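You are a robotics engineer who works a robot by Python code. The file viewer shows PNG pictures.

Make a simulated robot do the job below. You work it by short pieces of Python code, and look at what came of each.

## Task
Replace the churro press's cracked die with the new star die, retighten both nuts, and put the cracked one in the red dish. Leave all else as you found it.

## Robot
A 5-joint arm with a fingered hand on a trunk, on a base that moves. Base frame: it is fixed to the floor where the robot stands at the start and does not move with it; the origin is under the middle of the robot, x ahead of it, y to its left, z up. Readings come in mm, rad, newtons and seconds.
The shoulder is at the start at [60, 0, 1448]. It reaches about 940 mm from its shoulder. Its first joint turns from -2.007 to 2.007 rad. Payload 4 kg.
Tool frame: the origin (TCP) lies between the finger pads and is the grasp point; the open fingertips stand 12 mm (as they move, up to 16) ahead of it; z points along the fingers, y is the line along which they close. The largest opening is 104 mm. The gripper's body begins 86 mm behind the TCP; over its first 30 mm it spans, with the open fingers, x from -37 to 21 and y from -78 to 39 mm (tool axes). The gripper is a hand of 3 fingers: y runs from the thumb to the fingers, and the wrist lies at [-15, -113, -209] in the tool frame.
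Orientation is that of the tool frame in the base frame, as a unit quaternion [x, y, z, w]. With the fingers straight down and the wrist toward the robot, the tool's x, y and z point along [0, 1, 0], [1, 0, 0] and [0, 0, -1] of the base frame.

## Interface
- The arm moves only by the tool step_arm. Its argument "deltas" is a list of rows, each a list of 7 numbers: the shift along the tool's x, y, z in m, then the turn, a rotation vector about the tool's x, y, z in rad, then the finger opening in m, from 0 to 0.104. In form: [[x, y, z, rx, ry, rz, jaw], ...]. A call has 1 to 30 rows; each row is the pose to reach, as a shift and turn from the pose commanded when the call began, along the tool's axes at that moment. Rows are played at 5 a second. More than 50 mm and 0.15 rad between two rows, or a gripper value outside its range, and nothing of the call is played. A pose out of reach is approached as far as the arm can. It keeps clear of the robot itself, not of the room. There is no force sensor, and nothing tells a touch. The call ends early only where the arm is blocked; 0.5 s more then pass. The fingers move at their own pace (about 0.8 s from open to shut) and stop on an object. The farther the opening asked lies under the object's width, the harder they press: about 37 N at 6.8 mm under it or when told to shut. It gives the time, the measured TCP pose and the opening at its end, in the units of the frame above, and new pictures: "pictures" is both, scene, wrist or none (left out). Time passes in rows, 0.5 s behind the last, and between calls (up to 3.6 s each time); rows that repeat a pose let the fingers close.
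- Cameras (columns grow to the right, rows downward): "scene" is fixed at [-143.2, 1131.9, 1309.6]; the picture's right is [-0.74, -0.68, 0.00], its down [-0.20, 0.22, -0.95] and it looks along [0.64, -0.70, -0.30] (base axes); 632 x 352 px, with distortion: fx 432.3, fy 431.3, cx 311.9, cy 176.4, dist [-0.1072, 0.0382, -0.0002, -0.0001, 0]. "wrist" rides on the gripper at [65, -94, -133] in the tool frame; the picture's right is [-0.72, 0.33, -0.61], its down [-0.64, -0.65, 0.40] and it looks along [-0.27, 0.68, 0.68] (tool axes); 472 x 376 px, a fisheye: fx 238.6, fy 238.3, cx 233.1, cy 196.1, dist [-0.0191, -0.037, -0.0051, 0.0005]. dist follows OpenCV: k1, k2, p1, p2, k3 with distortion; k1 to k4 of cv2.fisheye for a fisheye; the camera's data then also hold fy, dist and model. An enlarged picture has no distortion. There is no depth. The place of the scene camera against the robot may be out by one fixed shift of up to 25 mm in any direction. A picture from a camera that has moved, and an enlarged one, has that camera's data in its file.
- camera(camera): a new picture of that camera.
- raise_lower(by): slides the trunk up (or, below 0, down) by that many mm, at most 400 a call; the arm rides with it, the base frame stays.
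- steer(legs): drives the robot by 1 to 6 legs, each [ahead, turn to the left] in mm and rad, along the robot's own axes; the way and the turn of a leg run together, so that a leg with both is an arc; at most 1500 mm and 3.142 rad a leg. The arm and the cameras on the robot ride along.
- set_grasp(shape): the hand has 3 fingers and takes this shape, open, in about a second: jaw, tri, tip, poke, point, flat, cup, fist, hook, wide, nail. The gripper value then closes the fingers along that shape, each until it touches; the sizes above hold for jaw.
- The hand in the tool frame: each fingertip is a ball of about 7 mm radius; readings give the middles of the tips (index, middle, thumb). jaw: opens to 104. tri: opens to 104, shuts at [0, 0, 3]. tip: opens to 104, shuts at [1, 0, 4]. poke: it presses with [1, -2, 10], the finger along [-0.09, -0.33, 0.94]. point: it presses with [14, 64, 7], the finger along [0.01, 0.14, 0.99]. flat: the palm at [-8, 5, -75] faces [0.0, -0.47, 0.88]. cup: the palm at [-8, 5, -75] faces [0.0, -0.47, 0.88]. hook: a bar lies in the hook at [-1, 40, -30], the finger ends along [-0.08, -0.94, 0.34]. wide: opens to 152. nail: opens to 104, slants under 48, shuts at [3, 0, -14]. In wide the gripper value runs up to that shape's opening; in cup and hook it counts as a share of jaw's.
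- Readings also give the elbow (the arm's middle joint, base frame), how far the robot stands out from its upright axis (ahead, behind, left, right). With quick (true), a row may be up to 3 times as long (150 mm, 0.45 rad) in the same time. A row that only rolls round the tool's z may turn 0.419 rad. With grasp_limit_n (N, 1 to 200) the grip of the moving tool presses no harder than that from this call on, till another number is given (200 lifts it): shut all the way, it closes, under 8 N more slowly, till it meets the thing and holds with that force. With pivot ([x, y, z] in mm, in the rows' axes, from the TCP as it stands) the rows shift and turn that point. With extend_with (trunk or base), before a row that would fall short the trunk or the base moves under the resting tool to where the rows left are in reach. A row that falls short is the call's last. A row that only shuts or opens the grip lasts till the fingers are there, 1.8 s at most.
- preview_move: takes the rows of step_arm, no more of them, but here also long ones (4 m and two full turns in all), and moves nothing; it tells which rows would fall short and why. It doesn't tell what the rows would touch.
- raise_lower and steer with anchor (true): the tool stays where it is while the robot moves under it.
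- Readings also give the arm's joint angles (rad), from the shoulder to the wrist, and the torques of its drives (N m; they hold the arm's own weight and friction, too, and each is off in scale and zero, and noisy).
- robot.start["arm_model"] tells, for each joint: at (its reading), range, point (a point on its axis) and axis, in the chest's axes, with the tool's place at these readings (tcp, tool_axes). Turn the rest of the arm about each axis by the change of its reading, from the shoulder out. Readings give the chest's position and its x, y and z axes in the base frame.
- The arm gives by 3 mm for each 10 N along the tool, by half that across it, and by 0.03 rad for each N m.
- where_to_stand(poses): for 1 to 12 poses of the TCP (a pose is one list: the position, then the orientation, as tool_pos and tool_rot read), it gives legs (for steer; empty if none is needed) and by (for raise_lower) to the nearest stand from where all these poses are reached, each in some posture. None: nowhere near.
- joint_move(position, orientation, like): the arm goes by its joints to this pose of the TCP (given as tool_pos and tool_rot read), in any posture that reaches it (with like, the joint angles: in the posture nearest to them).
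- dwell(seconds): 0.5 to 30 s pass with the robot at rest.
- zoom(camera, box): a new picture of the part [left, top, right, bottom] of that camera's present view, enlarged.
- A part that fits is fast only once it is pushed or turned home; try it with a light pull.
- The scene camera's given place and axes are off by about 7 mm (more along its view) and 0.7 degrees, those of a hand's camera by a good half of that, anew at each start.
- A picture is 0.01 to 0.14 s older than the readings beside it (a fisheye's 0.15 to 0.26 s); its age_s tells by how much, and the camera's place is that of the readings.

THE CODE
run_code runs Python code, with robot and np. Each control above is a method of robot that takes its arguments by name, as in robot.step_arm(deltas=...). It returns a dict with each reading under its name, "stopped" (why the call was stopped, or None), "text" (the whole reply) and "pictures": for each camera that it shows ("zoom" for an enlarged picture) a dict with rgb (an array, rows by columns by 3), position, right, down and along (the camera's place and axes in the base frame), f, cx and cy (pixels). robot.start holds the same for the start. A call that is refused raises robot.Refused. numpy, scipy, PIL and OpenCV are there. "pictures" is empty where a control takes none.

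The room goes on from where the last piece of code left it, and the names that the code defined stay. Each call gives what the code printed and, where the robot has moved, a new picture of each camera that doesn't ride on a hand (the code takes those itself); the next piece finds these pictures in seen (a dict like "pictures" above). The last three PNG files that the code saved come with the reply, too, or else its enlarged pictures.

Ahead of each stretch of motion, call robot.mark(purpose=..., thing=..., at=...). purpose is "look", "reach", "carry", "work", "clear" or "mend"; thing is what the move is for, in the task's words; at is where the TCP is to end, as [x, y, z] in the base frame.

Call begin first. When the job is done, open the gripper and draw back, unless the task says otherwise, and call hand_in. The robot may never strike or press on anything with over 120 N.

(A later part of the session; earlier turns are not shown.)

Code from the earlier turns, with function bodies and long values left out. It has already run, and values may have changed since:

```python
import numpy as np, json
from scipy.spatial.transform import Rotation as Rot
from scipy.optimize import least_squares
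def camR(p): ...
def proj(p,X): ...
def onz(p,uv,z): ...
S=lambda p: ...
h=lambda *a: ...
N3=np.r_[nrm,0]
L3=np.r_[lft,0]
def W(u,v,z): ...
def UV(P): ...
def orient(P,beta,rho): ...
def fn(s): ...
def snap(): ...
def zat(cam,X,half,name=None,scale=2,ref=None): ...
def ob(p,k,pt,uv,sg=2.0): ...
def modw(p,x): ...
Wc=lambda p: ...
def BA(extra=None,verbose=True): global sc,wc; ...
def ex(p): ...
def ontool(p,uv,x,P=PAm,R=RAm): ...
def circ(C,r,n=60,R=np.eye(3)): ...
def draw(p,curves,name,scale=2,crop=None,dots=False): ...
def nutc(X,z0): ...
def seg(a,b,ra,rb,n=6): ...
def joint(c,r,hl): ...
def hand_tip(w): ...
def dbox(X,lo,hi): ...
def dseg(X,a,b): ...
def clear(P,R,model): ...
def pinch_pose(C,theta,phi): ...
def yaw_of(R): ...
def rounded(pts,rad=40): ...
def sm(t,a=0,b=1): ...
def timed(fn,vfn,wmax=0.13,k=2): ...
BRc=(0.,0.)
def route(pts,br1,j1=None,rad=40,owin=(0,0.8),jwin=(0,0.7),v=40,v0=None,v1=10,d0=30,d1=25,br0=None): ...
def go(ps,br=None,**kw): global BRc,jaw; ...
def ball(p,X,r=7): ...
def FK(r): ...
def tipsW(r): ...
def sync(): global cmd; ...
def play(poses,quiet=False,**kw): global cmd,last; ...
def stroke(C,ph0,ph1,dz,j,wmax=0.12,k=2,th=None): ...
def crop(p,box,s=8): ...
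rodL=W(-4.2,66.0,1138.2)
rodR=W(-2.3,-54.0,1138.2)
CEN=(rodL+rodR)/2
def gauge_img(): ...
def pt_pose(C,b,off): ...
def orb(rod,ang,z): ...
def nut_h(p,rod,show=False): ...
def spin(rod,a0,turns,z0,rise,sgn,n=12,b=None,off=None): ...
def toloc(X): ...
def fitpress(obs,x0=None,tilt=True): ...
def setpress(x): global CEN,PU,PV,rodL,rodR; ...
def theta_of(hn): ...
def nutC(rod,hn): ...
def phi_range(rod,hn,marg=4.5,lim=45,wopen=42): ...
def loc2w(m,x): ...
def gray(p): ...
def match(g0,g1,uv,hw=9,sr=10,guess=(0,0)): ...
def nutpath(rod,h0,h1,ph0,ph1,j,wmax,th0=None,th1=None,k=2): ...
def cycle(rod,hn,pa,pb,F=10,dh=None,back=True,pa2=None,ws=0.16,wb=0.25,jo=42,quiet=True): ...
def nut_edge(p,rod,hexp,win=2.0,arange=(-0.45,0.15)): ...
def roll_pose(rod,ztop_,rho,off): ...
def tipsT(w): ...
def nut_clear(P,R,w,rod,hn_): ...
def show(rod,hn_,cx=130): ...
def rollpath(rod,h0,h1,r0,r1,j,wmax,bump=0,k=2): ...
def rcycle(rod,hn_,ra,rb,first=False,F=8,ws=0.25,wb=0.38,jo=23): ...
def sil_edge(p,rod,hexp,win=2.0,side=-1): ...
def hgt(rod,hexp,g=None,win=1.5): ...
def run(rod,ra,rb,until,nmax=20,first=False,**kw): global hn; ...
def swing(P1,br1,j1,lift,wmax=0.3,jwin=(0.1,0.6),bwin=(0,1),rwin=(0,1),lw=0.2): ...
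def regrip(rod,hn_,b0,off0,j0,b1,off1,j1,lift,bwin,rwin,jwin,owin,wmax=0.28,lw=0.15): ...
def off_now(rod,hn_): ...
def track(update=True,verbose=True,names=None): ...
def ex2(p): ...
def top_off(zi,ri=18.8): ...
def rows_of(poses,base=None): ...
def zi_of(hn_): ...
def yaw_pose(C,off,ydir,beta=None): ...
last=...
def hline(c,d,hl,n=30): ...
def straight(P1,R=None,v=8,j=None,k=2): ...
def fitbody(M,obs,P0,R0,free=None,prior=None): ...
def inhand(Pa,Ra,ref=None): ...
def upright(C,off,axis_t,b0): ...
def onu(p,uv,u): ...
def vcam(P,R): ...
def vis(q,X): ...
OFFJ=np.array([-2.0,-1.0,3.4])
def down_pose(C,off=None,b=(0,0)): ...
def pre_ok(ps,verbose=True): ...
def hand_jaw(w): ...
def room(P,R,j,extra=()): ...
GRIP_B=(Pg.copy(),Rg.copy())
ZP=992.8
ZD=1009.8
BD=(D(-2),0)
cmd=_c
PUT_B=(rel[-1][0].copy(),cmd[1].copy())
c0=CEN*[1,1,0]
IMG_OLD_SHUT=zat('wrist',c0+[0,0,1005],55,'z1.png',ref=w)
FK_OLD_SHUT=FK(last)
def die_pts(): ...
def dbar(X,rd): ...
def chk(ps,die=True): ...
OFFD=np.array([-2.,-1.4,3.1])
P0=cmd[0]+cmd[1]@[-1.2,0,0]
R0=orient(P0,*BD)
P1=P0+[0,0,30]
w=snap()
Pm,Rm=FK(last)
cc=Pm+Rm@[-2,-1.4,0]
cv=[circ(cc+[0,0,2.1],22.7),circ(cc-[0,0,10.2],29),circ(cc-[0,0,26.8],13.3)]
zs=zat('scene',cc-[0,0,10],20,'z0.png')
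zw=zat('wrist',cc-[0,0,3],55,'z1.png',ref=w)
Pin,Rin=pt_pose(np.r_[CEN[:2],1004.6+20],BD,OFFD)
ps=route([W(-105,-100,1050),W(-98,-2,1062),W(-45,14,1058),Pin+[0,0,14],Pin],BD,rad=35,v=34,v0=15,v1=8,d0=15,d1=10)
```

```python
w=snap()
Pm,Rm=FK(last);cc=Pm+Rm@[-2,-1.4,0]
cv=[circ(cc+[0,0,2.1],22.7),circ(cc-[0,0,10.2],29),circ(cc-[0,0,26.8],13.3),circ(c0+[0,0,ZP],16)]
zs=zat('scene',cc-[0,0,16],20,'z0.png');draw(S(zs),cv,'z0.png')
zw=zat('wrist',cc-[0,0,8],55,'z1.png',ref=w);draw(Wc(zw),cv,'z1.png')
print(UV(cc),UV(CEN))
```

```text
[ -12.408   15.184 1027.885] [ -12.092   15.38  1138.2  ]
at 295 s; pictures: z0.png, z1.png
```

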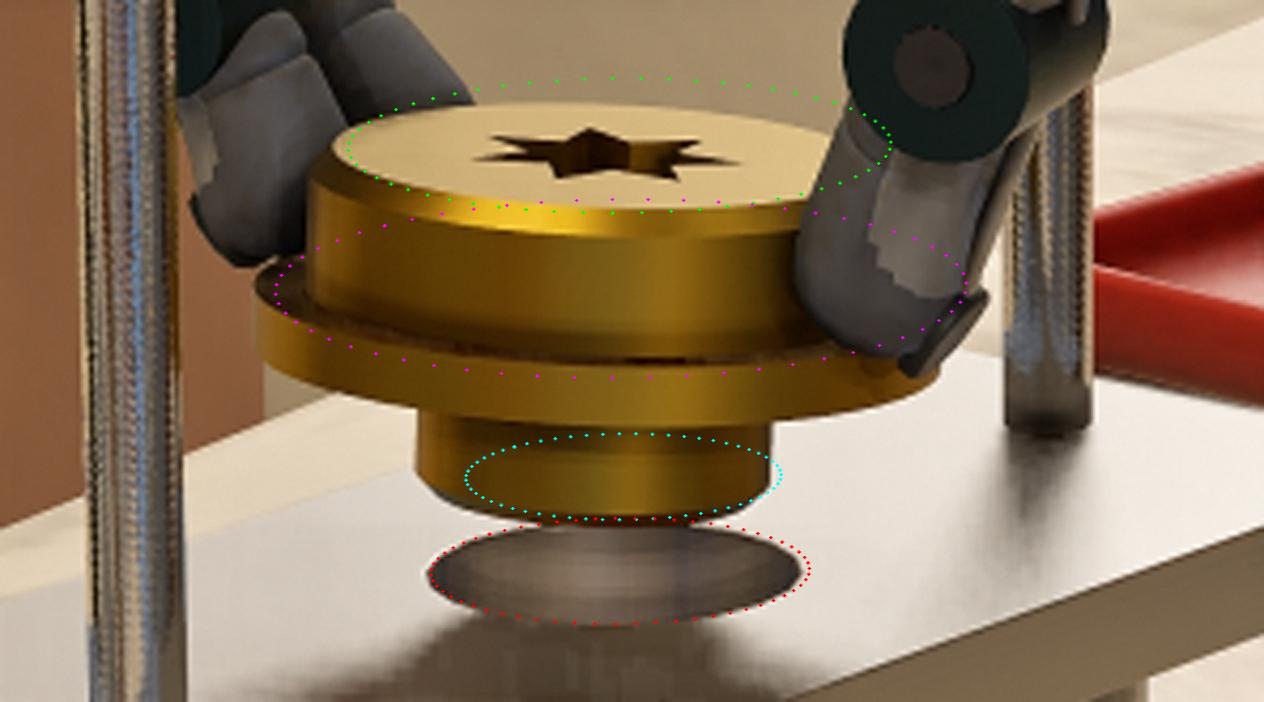

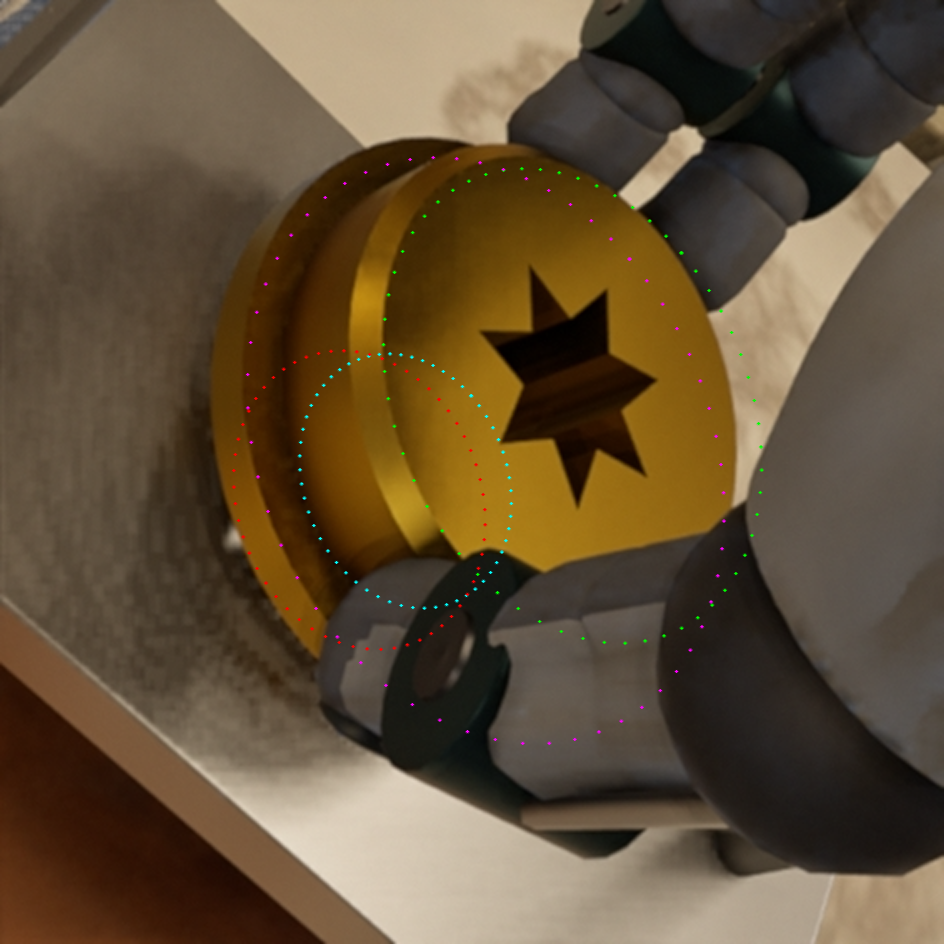

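```python
Pm,Rm=FK(last)
print(Rm.T@(np.array(w['position'])-Pm), Rm.T@(np.array(zw['position'])-Pm), last['tool_pos'],Pm)
Pf,Rf=FK_OLD_SHUT
print(Rf.T@(np.array(IMG_OLD_SHUT['position'])-Pf))
print(Rm.T@camR(w),'\n',Rf.T@camR(IMG_OLD_SHUT))
tw=[(530,265),(608,290),(657,380),(647,476),(578,507),(500,442),(480,331)]
ts=[(489,136),(592,127),(700,141),(742,163),(682,181),(549,179),(472,159)]
def fitdie(zs,zw,ts,tw,cc):
    a,b=S(zs),Wc(zw)
    def pts(x):
        R=Rot.from_rotvec([x[3],x[4],0]).as_matrix();t=x[5]-np.arange(7)*2*np.pi/7
        return cc+x[:3]+np.c_[x[6]*np.cos(t),x[6]*np.sin(t),0*t]@R.T,R
    best=None
    for k in range(7):
      for t0 in np.arange(0,6.28,0.9):
        def f(x):
            X,R=pts(x);return np.r_[(proj(a,X)*2-np.roll(ts,k,0)).ravel(),(proj(b,X)*2-tw).ravel()]
        s=least_squares(f,[0,0,2,0,0,t0,11.]);
        if best is None or s.cost<best.cost: best=s
    X,R=pts(best.x);top=X.mean(0)
    print('top',UV(top).round(1),'tilt u,v',np.degrees([R[:,2]@N3,R[:,2]@L3]).round(1),'r',best.x[6].round(1),'rms',np.sqrt((best.fun**2).mean()).round(1),'spout',UV(top-29*R[:,2]).round(1))
    return top,R
top,Rdie=fitdie(zs,zw,ts,np.array(tw),cc)
```

```text
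[  65.111  -95.439 -131.183] [  65.111  -95.439 -131.183] [602.6, 415.7, 1027.3] [ 603.676  415.542 1027.942]
[  64.761  -94.934 -132.067]
[[-0.719 -0.641 -0.269]
 [ 0.326 -0.653  0.684]
 [-0.613  0.404  0.679]] 
 [[-0.719 -0.642 -0.267]
 [ 0.327 -0.651  0.686]
 [-0.614  0.405  0.677]]
top [ -11.6   16.3 1029.1] tilt u,v [-0.4 -4.1] r -11.7 rms 1.8 spout [ -11.4   18.3 1000.2]
at 295 s; pictures: none, as the robot has not moved
```

```python
CT=np.array([65.,-94.3,-132.7]);RT=np.array([[-0.719,-0.6415,-0.268],[0.3265,-0.652,0.685],[-0.6135,0.4045,0.678]]);U_,_,V_=np.linalg.svd(RT);RT=U_@V_
def WF(z,w,r=None):
    """zoom picture z with the camera pose taken from FK instead of the noisy reading"""
    Pm,Rm=FK(r or last);dR=(Rm@RT)@camR(w).T;q=dict(z);q['position']=Pm+Rm@CT;q['right'],q['down'],q['along']=(dR@camR(z)).T;return q
top2,Rd2=fitdie(zs,WF(zw,w),ts,np.array(tw),cc)
draw(Wc(WF(zw,w)),[circ(top2,22.7,R=Rd2),circ(top2-12.3*Rd2[:,2],29,R=Rd2),circ(np.r_[rodL[:2],ZP],4),circ(np.r_[rodR[:2],ZP],4)],'z1.png')
draw(S(zs),[circ(top2,22.7,R=Rd2),circ(top2-12.3*Rd2[:,2],29,R=Rd2),circ(top2-29*Rd2[:,2],13.3,R=Rd2),circ(top2-27.3*Rd2[:,2],15,R=Rd2)],'z0.png')
pl=[onz(S(zs),h(*p),ZP) for p in [(428,574),(802,571),(615,625),(615,523)]]
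print([UV(p).round(1) for p in pl],UV(np.mean(pl[:2],0)),UV(np.mean(pl[2:],0)))
```

```text
top [ -10.    15.1 1029. ] tilt u,v [-0.5 -4.1] r 11.7 rms 6.6 spout [  -9.8   17.2 1000.1]
[array([  1. ,  24.9, 992.8]), array([-25.4,   7.5, 992.8]), array([-20.9,  29.2, 992.8]), array([ -3.7,   3.7, 992.8])] [-12.186  16.237 992.8  ] [-12.314  16.444 992.8  ]
at 295 s; pictures: z1.png, z0.png
```

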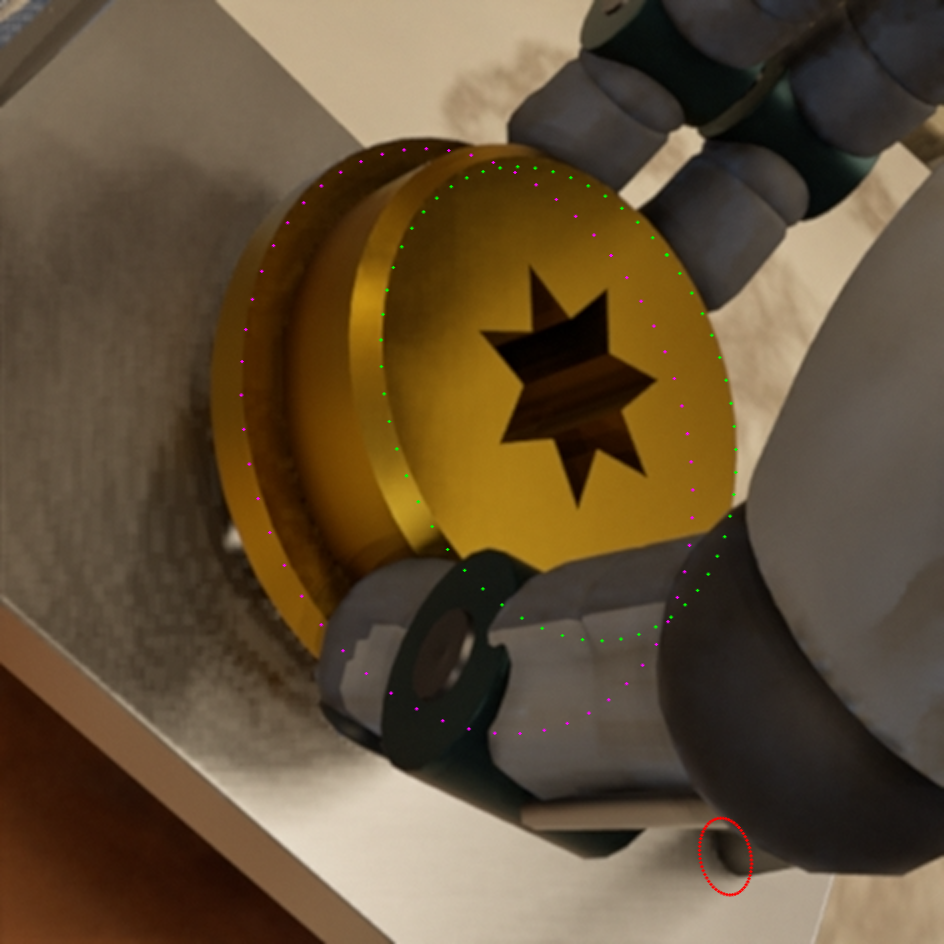

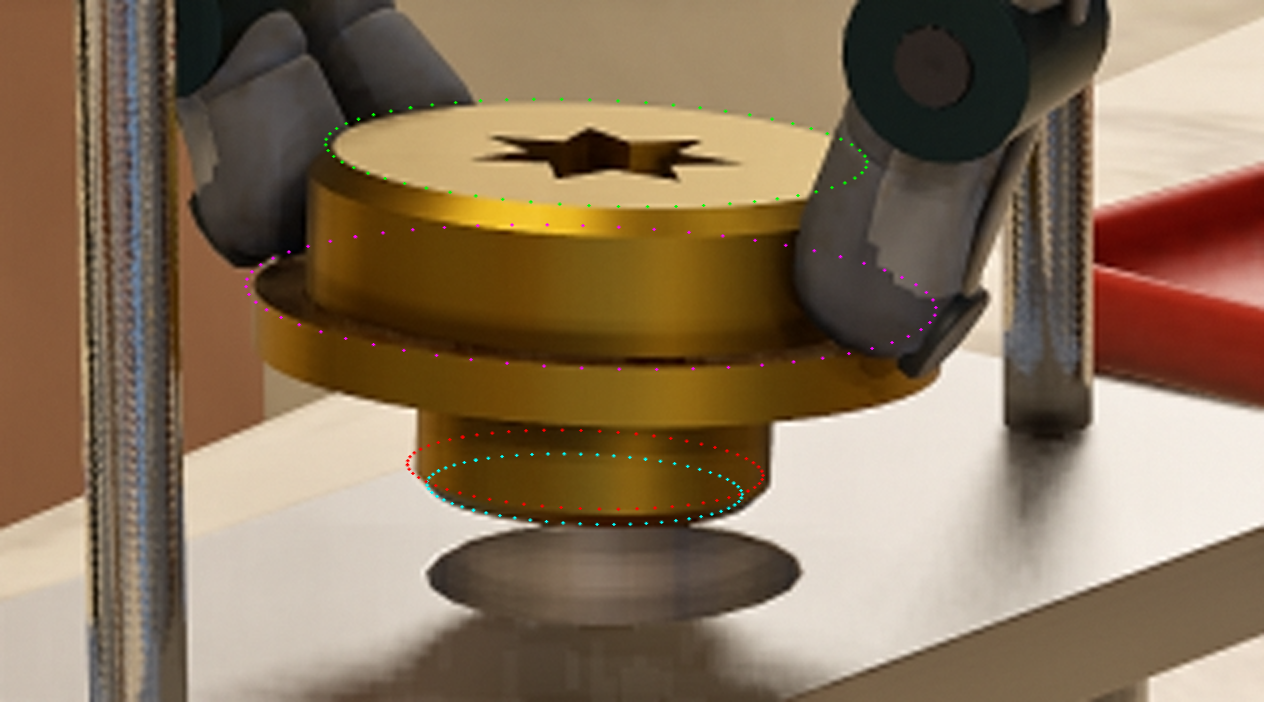

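```python
tipD=top-29*Rdie[:,2]
offT,RinD=inhand(tipD,Rdie)
ax=RinD[:,2]
HOLE=W(-12.1,15.8,0)
Pa,Ra,ba=upright(HOLE+[0,0,ZP+2.5],offT,ax,BD);print(np.degrees(ba),UV(Pa),room(Pa,Ra,43))
b0=np.array(BD);ba=np.array(ba)
ps=[]
for t,zz in ((0.35,999.0),(0.8,997),(1,995.3),(1,993),(1,990),(1,987),(1,984.5)):
    C=tipD*[1,1,0]+(HOLE-tipD*[1,1,0])*t+[0,0,zz]
    P,R=pt_pose(C,b0+(ba-b0)*t,offT);ps.append((P,R,36))
if pre_ok(ps): r=go(ps,tuple(ba))
```

```text
[-1.753 -6.485] [ -11.404   16.888 1022.831] [88.3 25.3 87.5]
t 297.2 uvz [ -11.3   16.8 1012.1] err uvz [ 0.1 -0.1  0.1] [ 0.003 -0.004 -0.003] w 40.2 tq [ -0.11 -19.1   -2.92  -1.21   0.05] tips [[6.7, 27.8, 3.7], [-10.7, 27.8, 4.1], [1.8, -29.0, 2.6]]
at 297 s; pictures: scene
```

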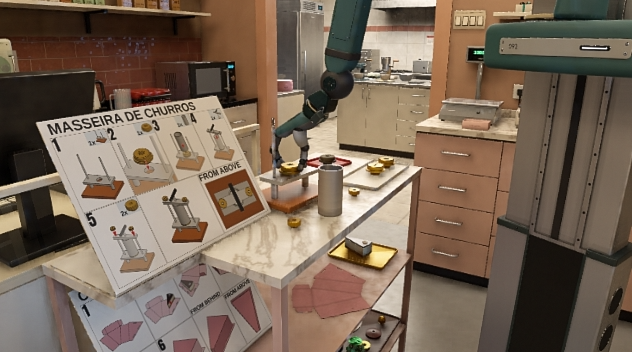

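```python
zs=zat('scene',c0+[0,0,1003],20,'z0.png')
draw(S(zs),[circ(HOLE+[0,0,984.5+29],22.7),circ(HOLE+[0,0,984.5+12],29),circ(np.r_[rodL[:2],ZP],4),circ(np.r_[rodR[:2],ZP],4)],'z0.png')
```

```text
at 297 s; pictures: z0.png
```

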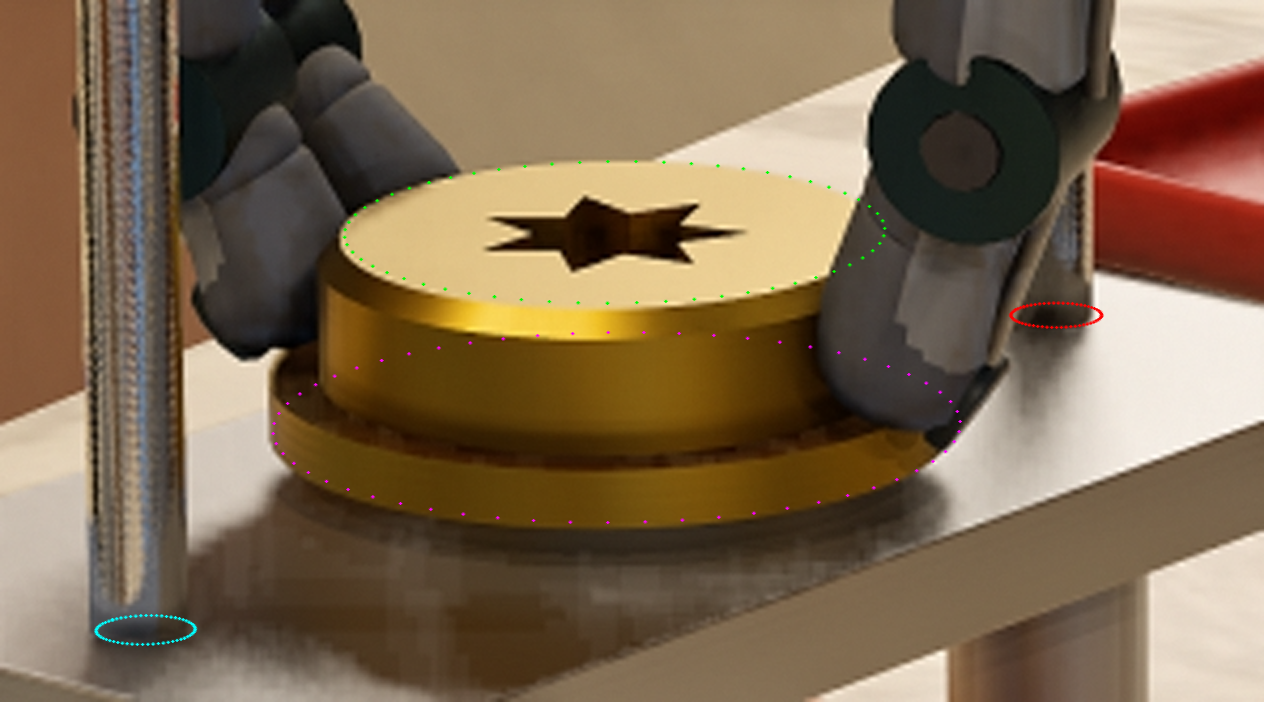

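```python
P0=cmd[0].copy();R0=cmd[1]
robot.mark(purpose='carry',thing='new star die',at=[float(x) for x in P0-[0,0,4.5]])
r=go([(P0-[0,0,k],R0,36) for k in (2,3.6,4.5)])
robot.mark(purpose='clear',thing='new star die',at=[float(x) for x in cmd[0]])
r=go([(cmd[0],R0,70)])
Pb=PUT_B[0]+[0,0,0.0]+0.6*N3
P0=cmd[0].copy()
ps=route([np.r_[P0[:2],1062],np.r_[Pb[:2],1064],Pb],(0,0),78,rad=18,owin=(0.2,0.7),jwin=(0.3,0.7),v=35,v0=12,v1=10,d0=15,d1=22)
chk([(P,R,j) for P,R,j in ps],False)
robot.mark(purpose='reach',thing='barrel',at=[float(x) for x in Pb])
if pre_ok(ps): r=go(ps,(0,0))
```

```text
t 298.0 uvz [ -11.3   17.  1007.7] err uvz [0.1 0.1 0.2] [ 0.003 -0.003 -0.002] w 40.5 tq [  0.48 -18.89  -3.18  -1.03   0.04] tips [[6.9, 27.9, 3.9], [-12.2, 27.7, 3.4], [0.7, -29.2, 2.9]]
t 299.3 uvz [ -12.1   16.9 1006.9] err uvz [-0.7  0.  -0.7] [ 0.003 -0.002 -0.003] w 71.1 tq [  0.92 -17.77  -2.81  -0.94  -0.02] tips [[6.4, 42.3, 3.9], [-11.1, 41.7, 4.4], [0.0, -43.4, 3.0]]
[ -11.   17. 1013.] 70 [78.4 25.2 85.7] 43.0 
[ -11.   17. 1025.] 70 [90.1 25.4 85.7] 43.6 
[ -11.   17. 1042.] 70 [106.9  27.3  86. ] 49.0 
[ -25.   20. 1062.] 70 [127.   25.4  89. ] 46.3 
[ -58.   26. 1063.] 72 [128.3  22.8  96.8] 19.5 
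[ -91.   33. 1063.] 76 [129.4  32.3 110.6] 18.2 
[-123.   39. 1064.] 78 [130.   57.  128.2] 19.4 
[-138.   42. 1051.] 78 [117.6  71.  133.2] 14.3 
[-139.   42. 1038.] 78 [104.3  71.4 128.4] 8.7 
[-139.   42. 1028.] 78 [ 94.6  71.4 124.8] 8.5 
[-139.   42. 1019.] 78 [ 84.9  71.4 121.2] 8.5 
[-139.   42. 1014.] 78 [ 80.1  71.4 119.5] 8.5 
t 302.0 uvz [-139.2   41.7 1013.1] err uvz [-0.7 -0.4 -0.7] [ 0.     0.004 -0.003] w 78.4 tq [  0.69 -15.67  -0.62  -1.02   0.  ] tips [[6.4, 46.8, 4.0], [-11.4, 45.9, 3.8], [0.9, -46.7, 3.0]]
at 302 s; pictures: scene
```

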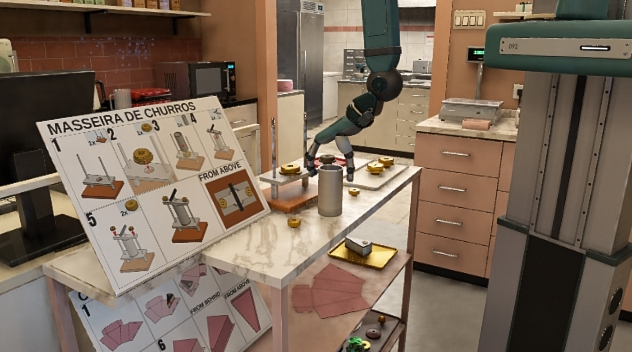

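```python
zs=zat('scene',c0+[0,0,1003],20,'z0.png')
draw(S(zs),[circ(HOLE+[0,0,ZD],22.7),circ(HOLE+[0,0,ZP],29)],'z0.png')
w=snap();Pm,Rm=FK(last);cb=Pm+Rm@OFFJ;cb[2]=1033.2
zw=zat('wrist',cb-[0,0,25],75,'z1.png',ref=w);draw(Wc(zw),[circ(cb,29),circ(cb-[0,0,111.4],29)],'z1.png')
zs=zat('scene',cb-[0,0,10],25,'z2.png');draw(S(zs),[circ(cb,29)],'z2.png')
```

```text
at 302 s; pictures: z0.png, z1.png, z2.png
```

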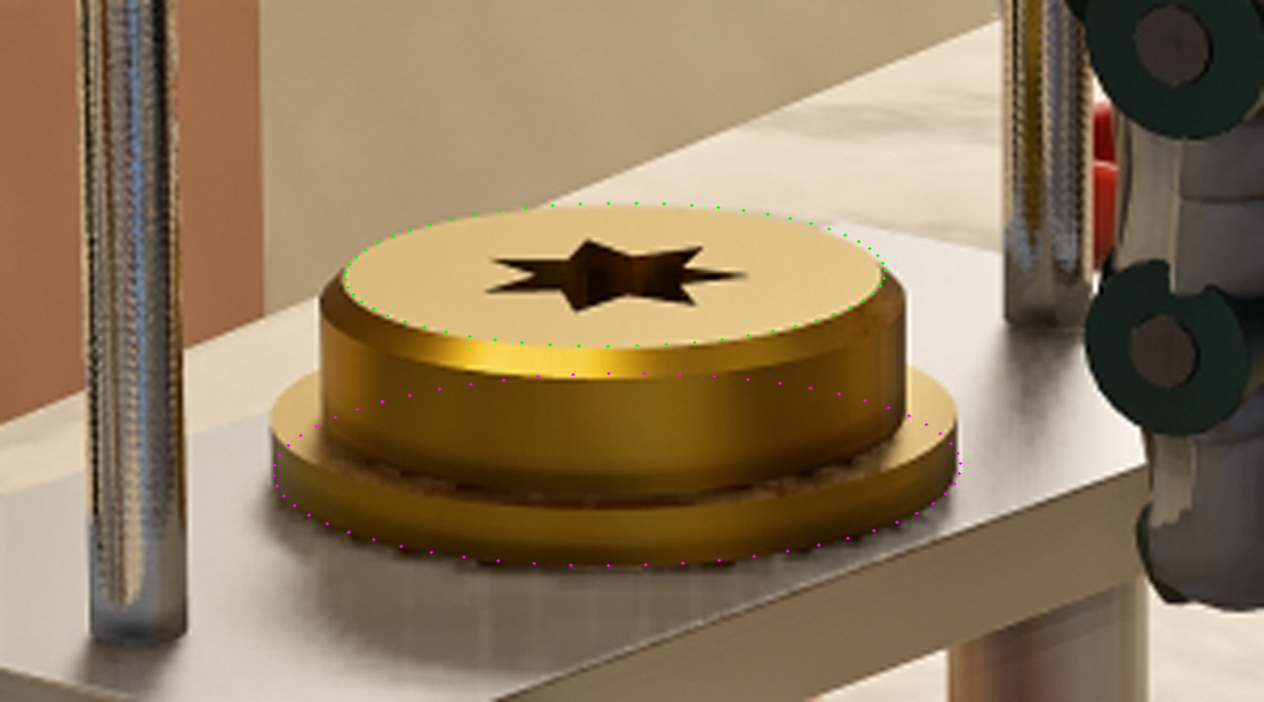

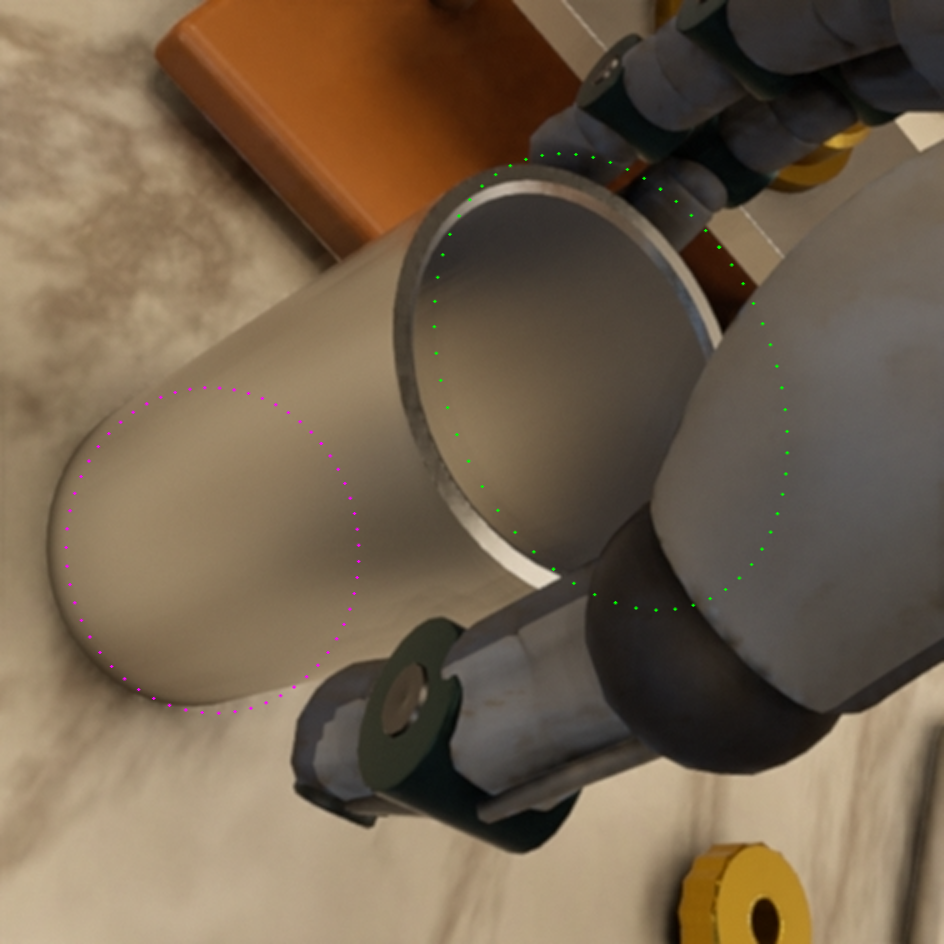

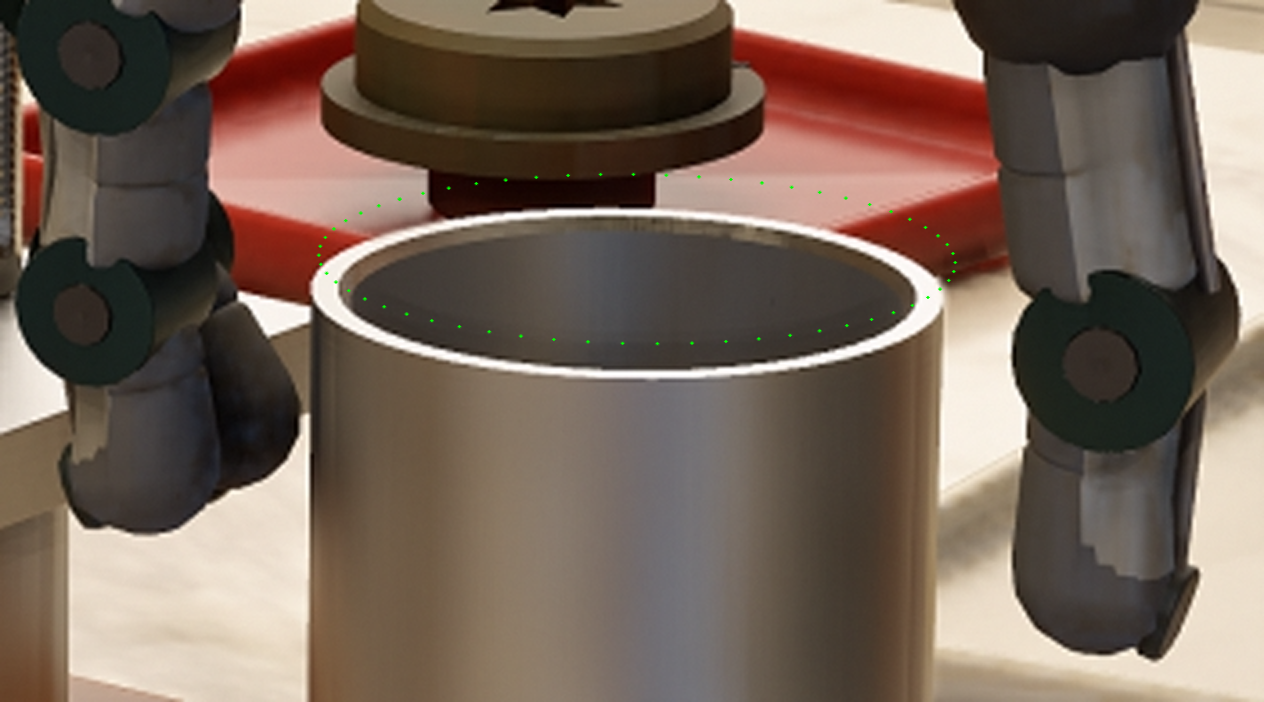

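```python
P0=cmd[0]+1.0*L3+0.3*N3-[0,0,1];R0=orient(P0,0,0)
r=go([(P0,R0,68),(P0,R0,45)],grasp_limit_n=28)
robot.mark(purpose='carry',thing='barrel',at=[float(x) for x in GRIP_B[0]])
r=go([(P0+[0,0,k],R0,45) for k in (3,8,14,18)])
```

```text
t 303.3 uvz [-138.1   42.7 1012.3] err uvz [ 0.2 -0.4 -0.5] [ 0.     0.004 -0.003] w 47.3 tq [  0.92 -15.73  -1.36  -1.37   0.01] tips [[6.4, 32.0, 3.9], [-11.1, 31.6, 3.5], [-0.4, -32.6, 3.3]]
t 304.6 uvz [-138.4   43.6 1030. ] err uvz [-0.2  0.5 -0.8] [ 0.001  0.003 -0.002] w 47.6 tq [  0.99 -17.59  -1.13  -1.55   0.04] tips [[7.2, 31.9, 4.0], [-10.7, 31.1, 4.3], [0.0, -33.4, 3.0]]
at 305 s; pictures: scene
```

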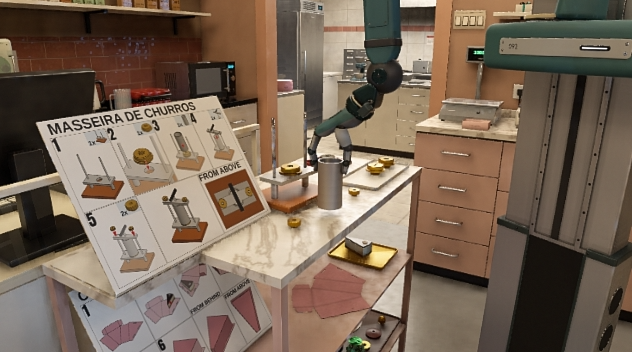

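```python
w=snap();Pm,Rm=FK(last);cb=Pm+Rm@OFFJ;cb[2]=Pm[2]+17.8
zw=zat('wrist',cb-[0,0,25],75,'z1.png',ref=w);draw(Wc(zw),[circ(cb,29),circ(cb-[0,0,109],29)],'z1.png')
zs=zat('scene',cb-[0,0,55],56,'z2.png');draw(S(zs),[circ(cb,29),circ(cb-[0,0,109],29)],'z2.png')
```

```text
at 305 s; pictures: z1.png, z2.png
```

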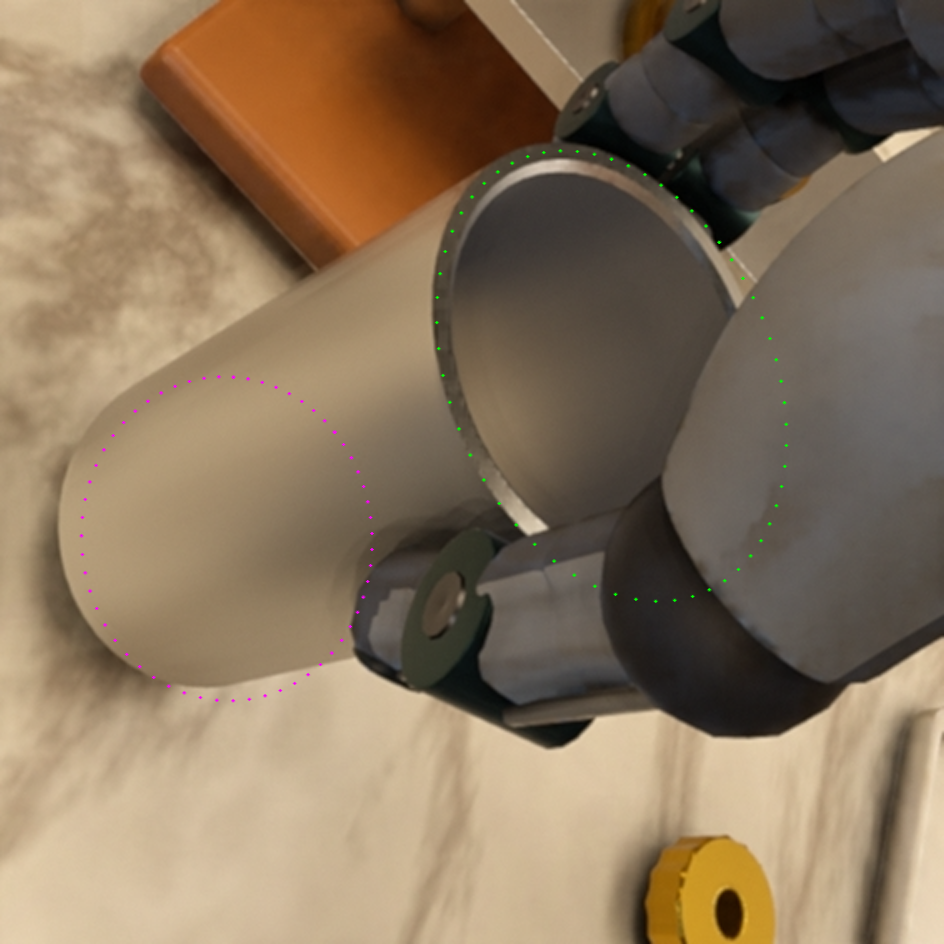

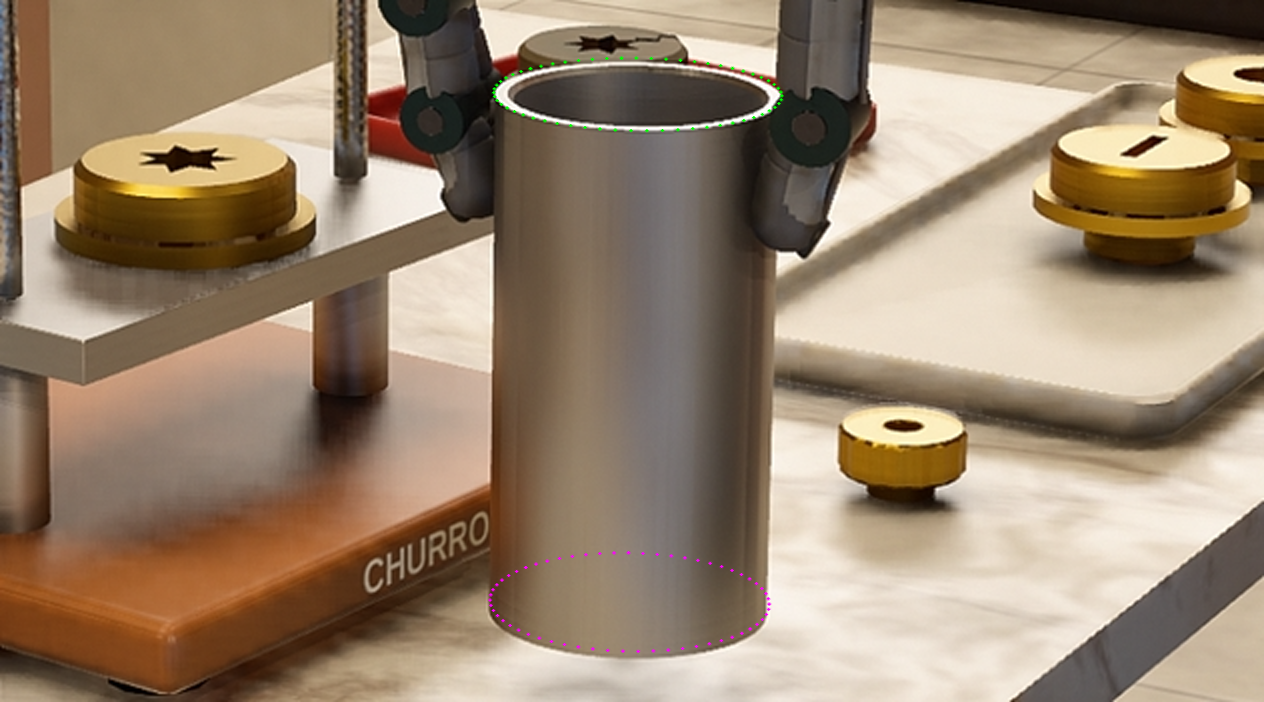

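```python
def dcirc(p,C,r,pts,R=np.eye(3)):
    uv=proj(p,circ(C,r,400,R))*2;cen=uv.mean(0);o=[]
    for q in np.array(pts,float):
        i=np.argmin(np.linalg.norm(uv-q,axis=1));t=uv[(i+1)%399]-uv[(i-1)%399];n=np.array([t[1],-t[0]]);n/=np.linalg.norm(n)
        o.append((q-uv[i])@n)
    return np.array(o)
def fitcirc(obs,C0,r):
    s=least_squares(lambda x:np.concatenate([dcirc(p,C0+x,r,pts) for p,pts in obs]),np.zeros(3)+.01,diff_step=None)
    print(UV(C0+s.x).round(1),np.sqrt((s.fun**2).mean()).round(1));return C0+s.x
bot=fitcirc([(Wc(zw),[(59,520),(69,590),(100,640),(150,674),(210,688),(77,443)]),(S(zs),[(490,610),(540,646),(630,658),(720,648),(769,612)])],cb-[0,0,109],29)
tp=fitcirc([(Wc(zw),[(433,320),(445,230),(480,175),(555,143),(640,167),(710,235),(452,420),(520,530)]),(S(zs),[(496,94),(640,61),(783,97),(640,132)])],cb,29)
axB=(tp-bot)/np.linalg.norm(tp-bot);print(np.linalg.norm(tp-bot),np.degrees([axB@N3,axB@L3]))
offB=cmd[1].T@(bot-cmd[0]);axt=cmd[1].T@axB
Pa,Ra,ba=upright(HOLE+[0,0,ZD+6],offB,axt,(0,0));print(np.degrees(ba),UV(Pa))
ps=route([np.r_[(cmd[0]+8*N3-6*L3)[:2],Pa[2]+8],Pa+[0,0,8]-20*N3,Pa],ba,rad=28,v=28,v0=12,v1=8,d0=10,d1=12)
for P,R,j in ps:
    b_=P+R@offB;t_=b_+110*R@axt
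    print(UV(b_).round(0),room(P,R,50),min(dseg(np.array([b_,t_]),q,q-[0,0,145]).min()-33 for q in (rodL,rodR)).round(1))
print(pre_ok(ps))
```

```text
[-140.4   45.8  939.1] 3.0
[-139.5   42.5 1048.1] 2.3
109.03723552422072 [ 0.468 -1.751]
[-0.407 -2.921] [ -10.661   15.82  1107.519]
[-140.   45.  945.] [102.7  79.9 136.8] 104.2
[-139.   44.  957.] [115.   78.9 141.2] 103.3
[-137.   43.  976.] [134.3  77.4 148. ] 101.9
[-134.   40. 1002.] [160.1  75.  157. ] 99.6
[-118.   35. 1021.] [179.4  61.8 154.7] 86.2
[ -93.   29. 1024.] [181.6  42.2 139.2] 65.3
[ -67.   23. 1024.] [181.6  30.8 124.8] 47.1
[ -45.   19. 1023.] [181.   32.7 114.3] 35.5
[ -31.   17. 1021.] [179.1  36.4 108. ] 29.6
[ -23.   16. 1019.] [177.1  39.5 104.1] 27.6
[ -16.   16. 1017.] [174.9  42.9 101. ] 27.0
[ -12.   16. 1016.] [173.6  44.7  99.4] 26.6
True
at 305 s; pictures: scene
```

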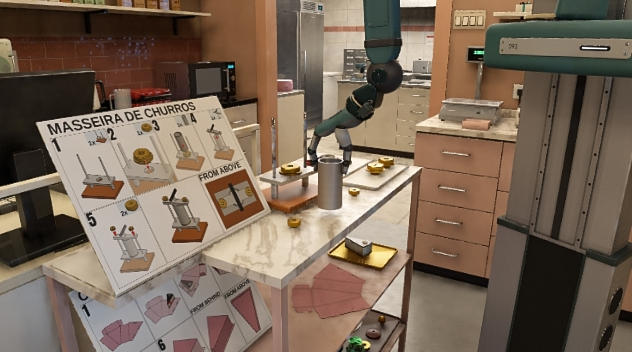

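```python
robot.mark(purpose='carry',thing='barrel',at=[float(x) for x in Pa-[0,0,18]])
r=go(ps,ba)
```

```text
t 307.5 uvz [ -11.3   16.3 1106.9] err uvz [-0.6  0.5 -0.6] [-0.     0.003  0.001] w 48.3 tq [  0.7  -18.94  -5.54  -1.56   0.03] tips [[5.6, 31.9, 4.2], [-10.7, 31.1, 4.3], [0.0, -33.4, 3.0]]
at 307 s; pictures: scene
```

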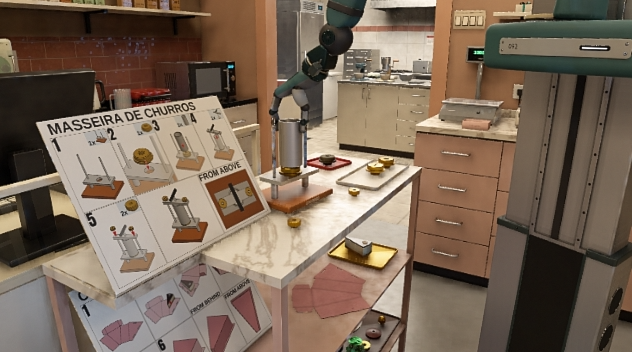

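```python
w=snap();Pm,Rm=FK(last);b_=Pm+Rm@offB;t_=b_+109*Rm@axt
cv=[circ(t_,29),circ(b_,29),circ(HOLE+[0,0,997.6],29)]
zw=zat('wrist',b_+[0,0,45],60,'z1.png',ref=w);draw(Wc(zw),cv,'z1.png')
zs=zat('scene',b_-[0,0,5],22,'z2.png');draw(S(zs),cv,'z2.png')
print(UV(b_),UV(t_))
```

```text
[ -12.964   16.3   1015.192] [ -12.685   16.286 1124.192]
at 307 s; pictures: z1.png, z2.png
```

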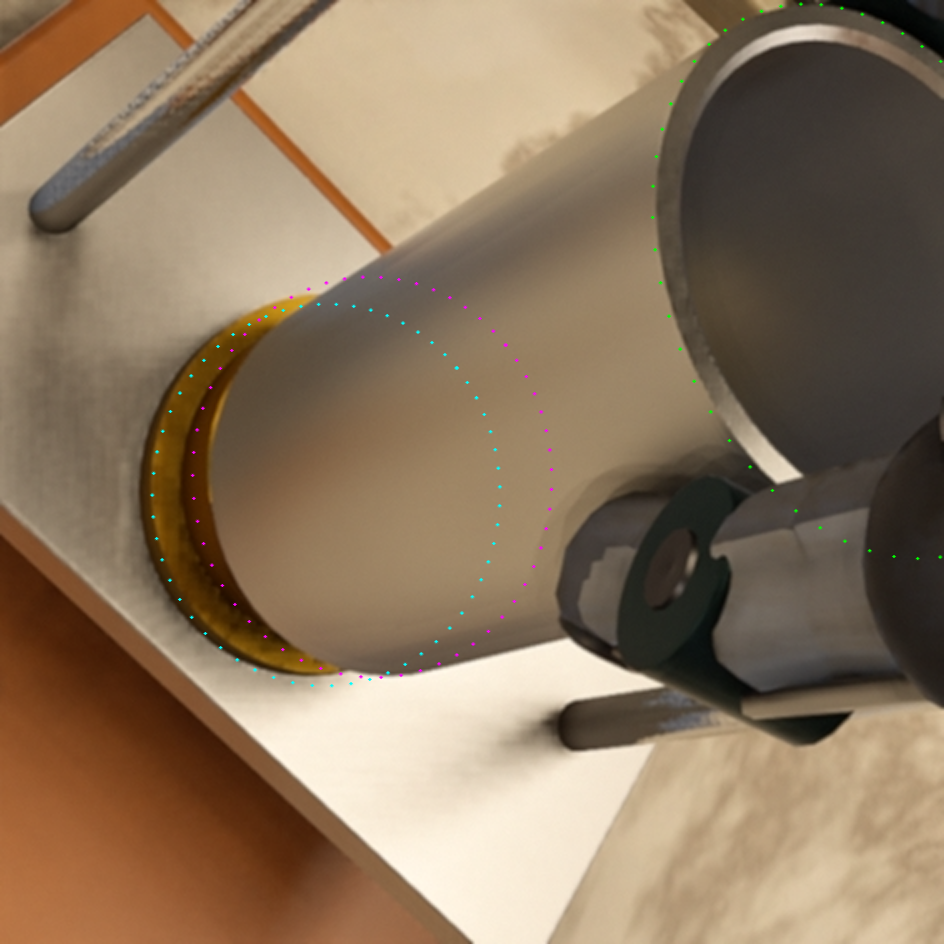

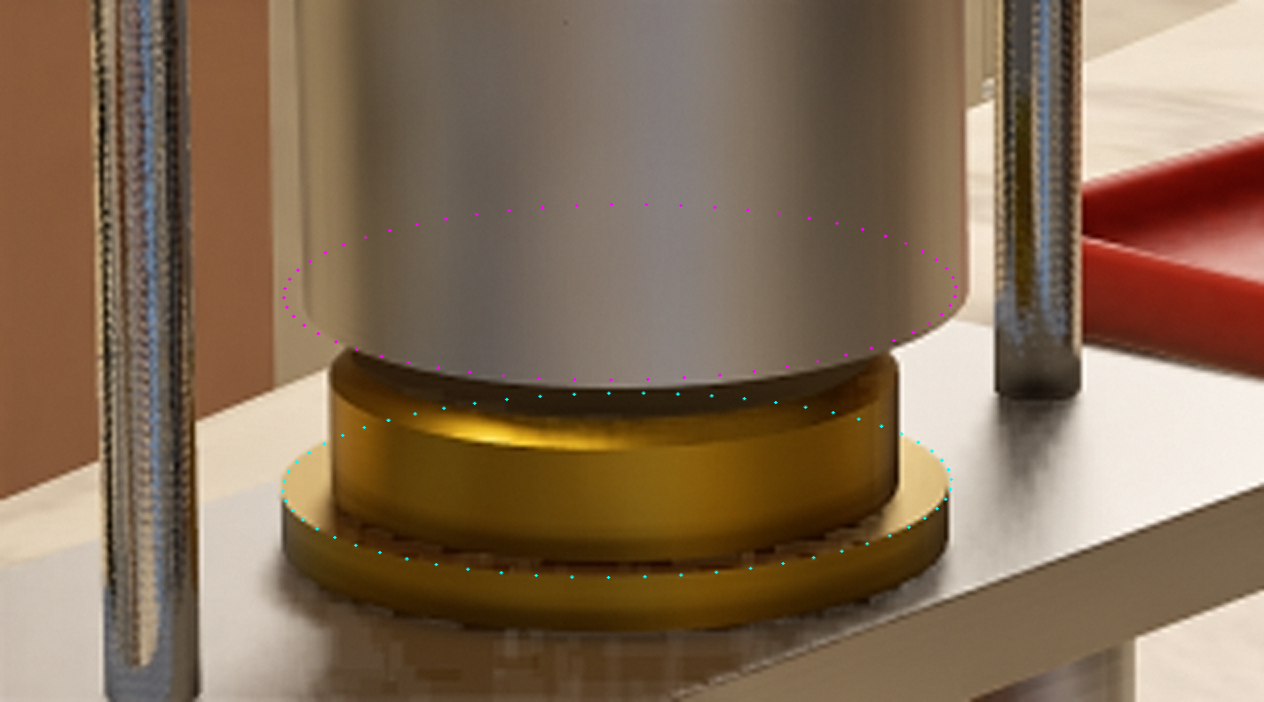

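```python
bot=fitcirc([(Wc(zw),[(209,470),(218,410),(245,355),(218,545),(250,605),(300,650),(350,671),(400,675)]),(S(zs),[(305,303),(360,352),(480,378),(630,388),(780,376),(890,349),(968,296)])],b_,29)
fl=fitcirc([(Wc(zw),[(147,490),(160,410),(200,350),(260,307),(300,295),(165,575),(205,632),(260,665),(310,674)]),(S(zs),[(282,490),(330,540),(450,567),(610,578),(780,565),(900,535),(949,488),(310,447),(920,445)])],HOLE+[0,0,997.6],29)
print(UV(bot)-UV(fl))
```

```text
[ -12.    13.4 1013.9] 4.7
[-12.2  17.  997.8] 3.7
[ 0.229 -3.562 16.071]
at 307 s; pictures: none, as the robot has not moved
```

```python
botc=bot-(fl-(HOLE+[0,0,997.8]))*[0.5,0.5,0]
axB=(t_-botc);axB/=np.linalg.norm(axB)
offB=cmd[1].T@(botc-cmd[0]);axt=cmd[1].T@axB
b0=np.array(BRc)
Pa,Ra,ba=upright(HOLE+[0,0,ZD+2],offB,axt,(0,0));ba=np.array(ba);print(np.degrees(ba),UV(Pa),UV(botc))
H2=HOLE+0.2*L3
ps=[]
for t,zz in ((0.4,1013.5),(0.85,1012.5),(1,1011),(1,1009),(1,1006.5),(1,1004),(1,1002)):
    C=botc*[1,1,0]+(H2-botc*[1,1,0])*t+[0,0,zz]
    P,R=pt_pose(C,b0+(ba-b0)*t,offB);ps.append((P,R,45))
if pre_ok(ps): r=go(ps,tuple(ba))
```

```text
[-0.06   0.055] [ -10.191   15.771 1105.491] [ -11.918   12.829 1013.864]
t 309.2 uvz [ -10.2   15.7 1095.1] err uvz [-0.  -0.3 -0.6] [-0.002 -0.003  0.003] w 48.3 tq [  0.75 -19.31  -5.23  -1.7    0.06] tips [[7.0, 32.6, 4.0], [-10.7, 31.1, 4.3], [-1.6, -34.1, 2.8]]
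at 309 s; pictures: scene
```

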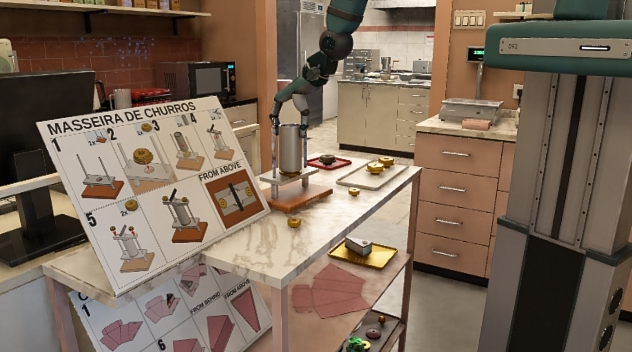

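```python
zs=zat('scene',HOLE+[0,0,1005],22,'z2.png');draw(S(zs),[circ(H2+[0,0,1002],29),circ(HOLE+[0,0,997.6],29)],'z2.png')
```

```text
at 309 s; pictures: z2.png
```

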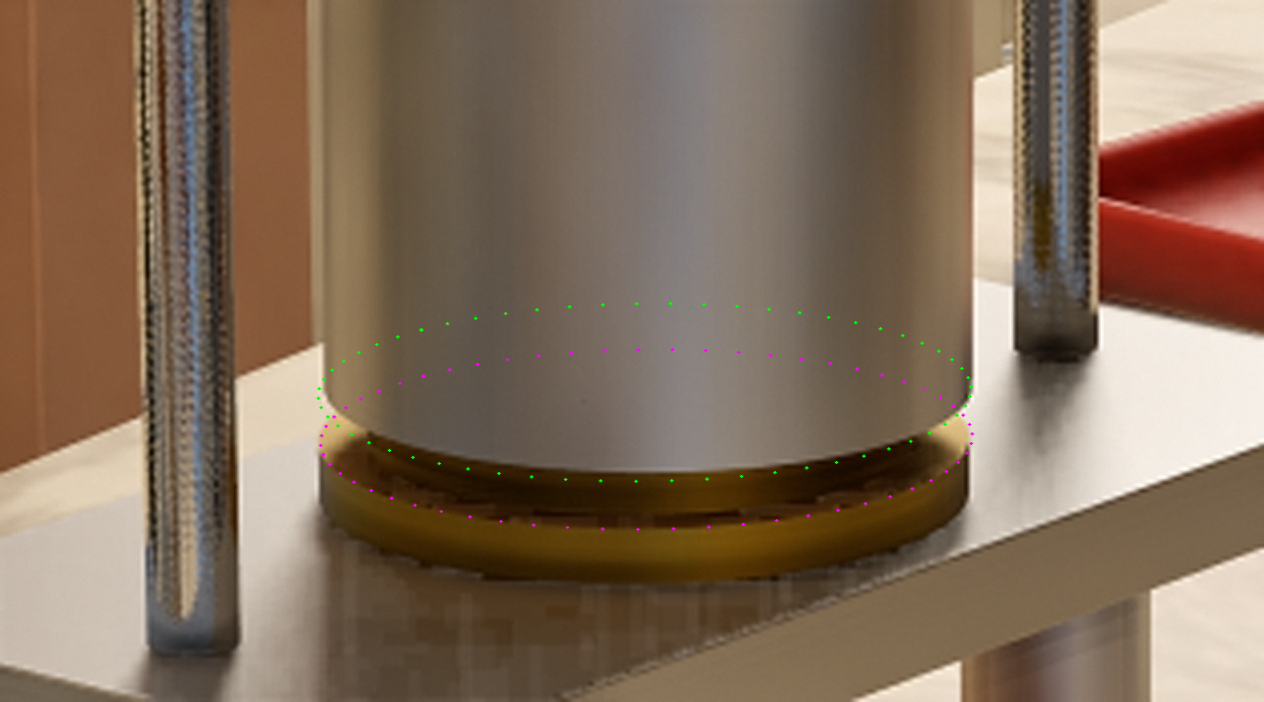

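```python
P0=cmd[0].copy();R0=cmd[1]
r=go([(P0-[0,0,k],R0,45) for k in (2.5,4.6,5.8,6.3)])
robot.mark(purpose='clear',thing='barrel',at=[float(x) for x in cmd[0]])
r=go([(cmd[0],R0,78)])
```

```text
t 310.2 uvz [  -9.9   16.  1090.5] err uvz [0.3 0.  1.1] [-0.001 -0.005  0.003] w 48.2 tq [  1.62 -18.01  -3.64  -1.05  -0.07] tips [[7.0, 32.6, 4.0], [-10.7, 31.1, 4.3], [-0.1, -33.3, 2.9]]
t 311.4 uvz [  -9.8   15.8 1089. ] err uvz [ 0.4 -0.2 -0.3] [-0.001 -0.004  0.002] w 79.6 tq [  0.79 -16.94  -3.61  -0.91  -0.03] tips [[6.0, 46.3, 4.1], [-11.5, 45.8, 4.1], [-1.6, -48.0, 3.8]]
at 311 s; pictures: scene
```

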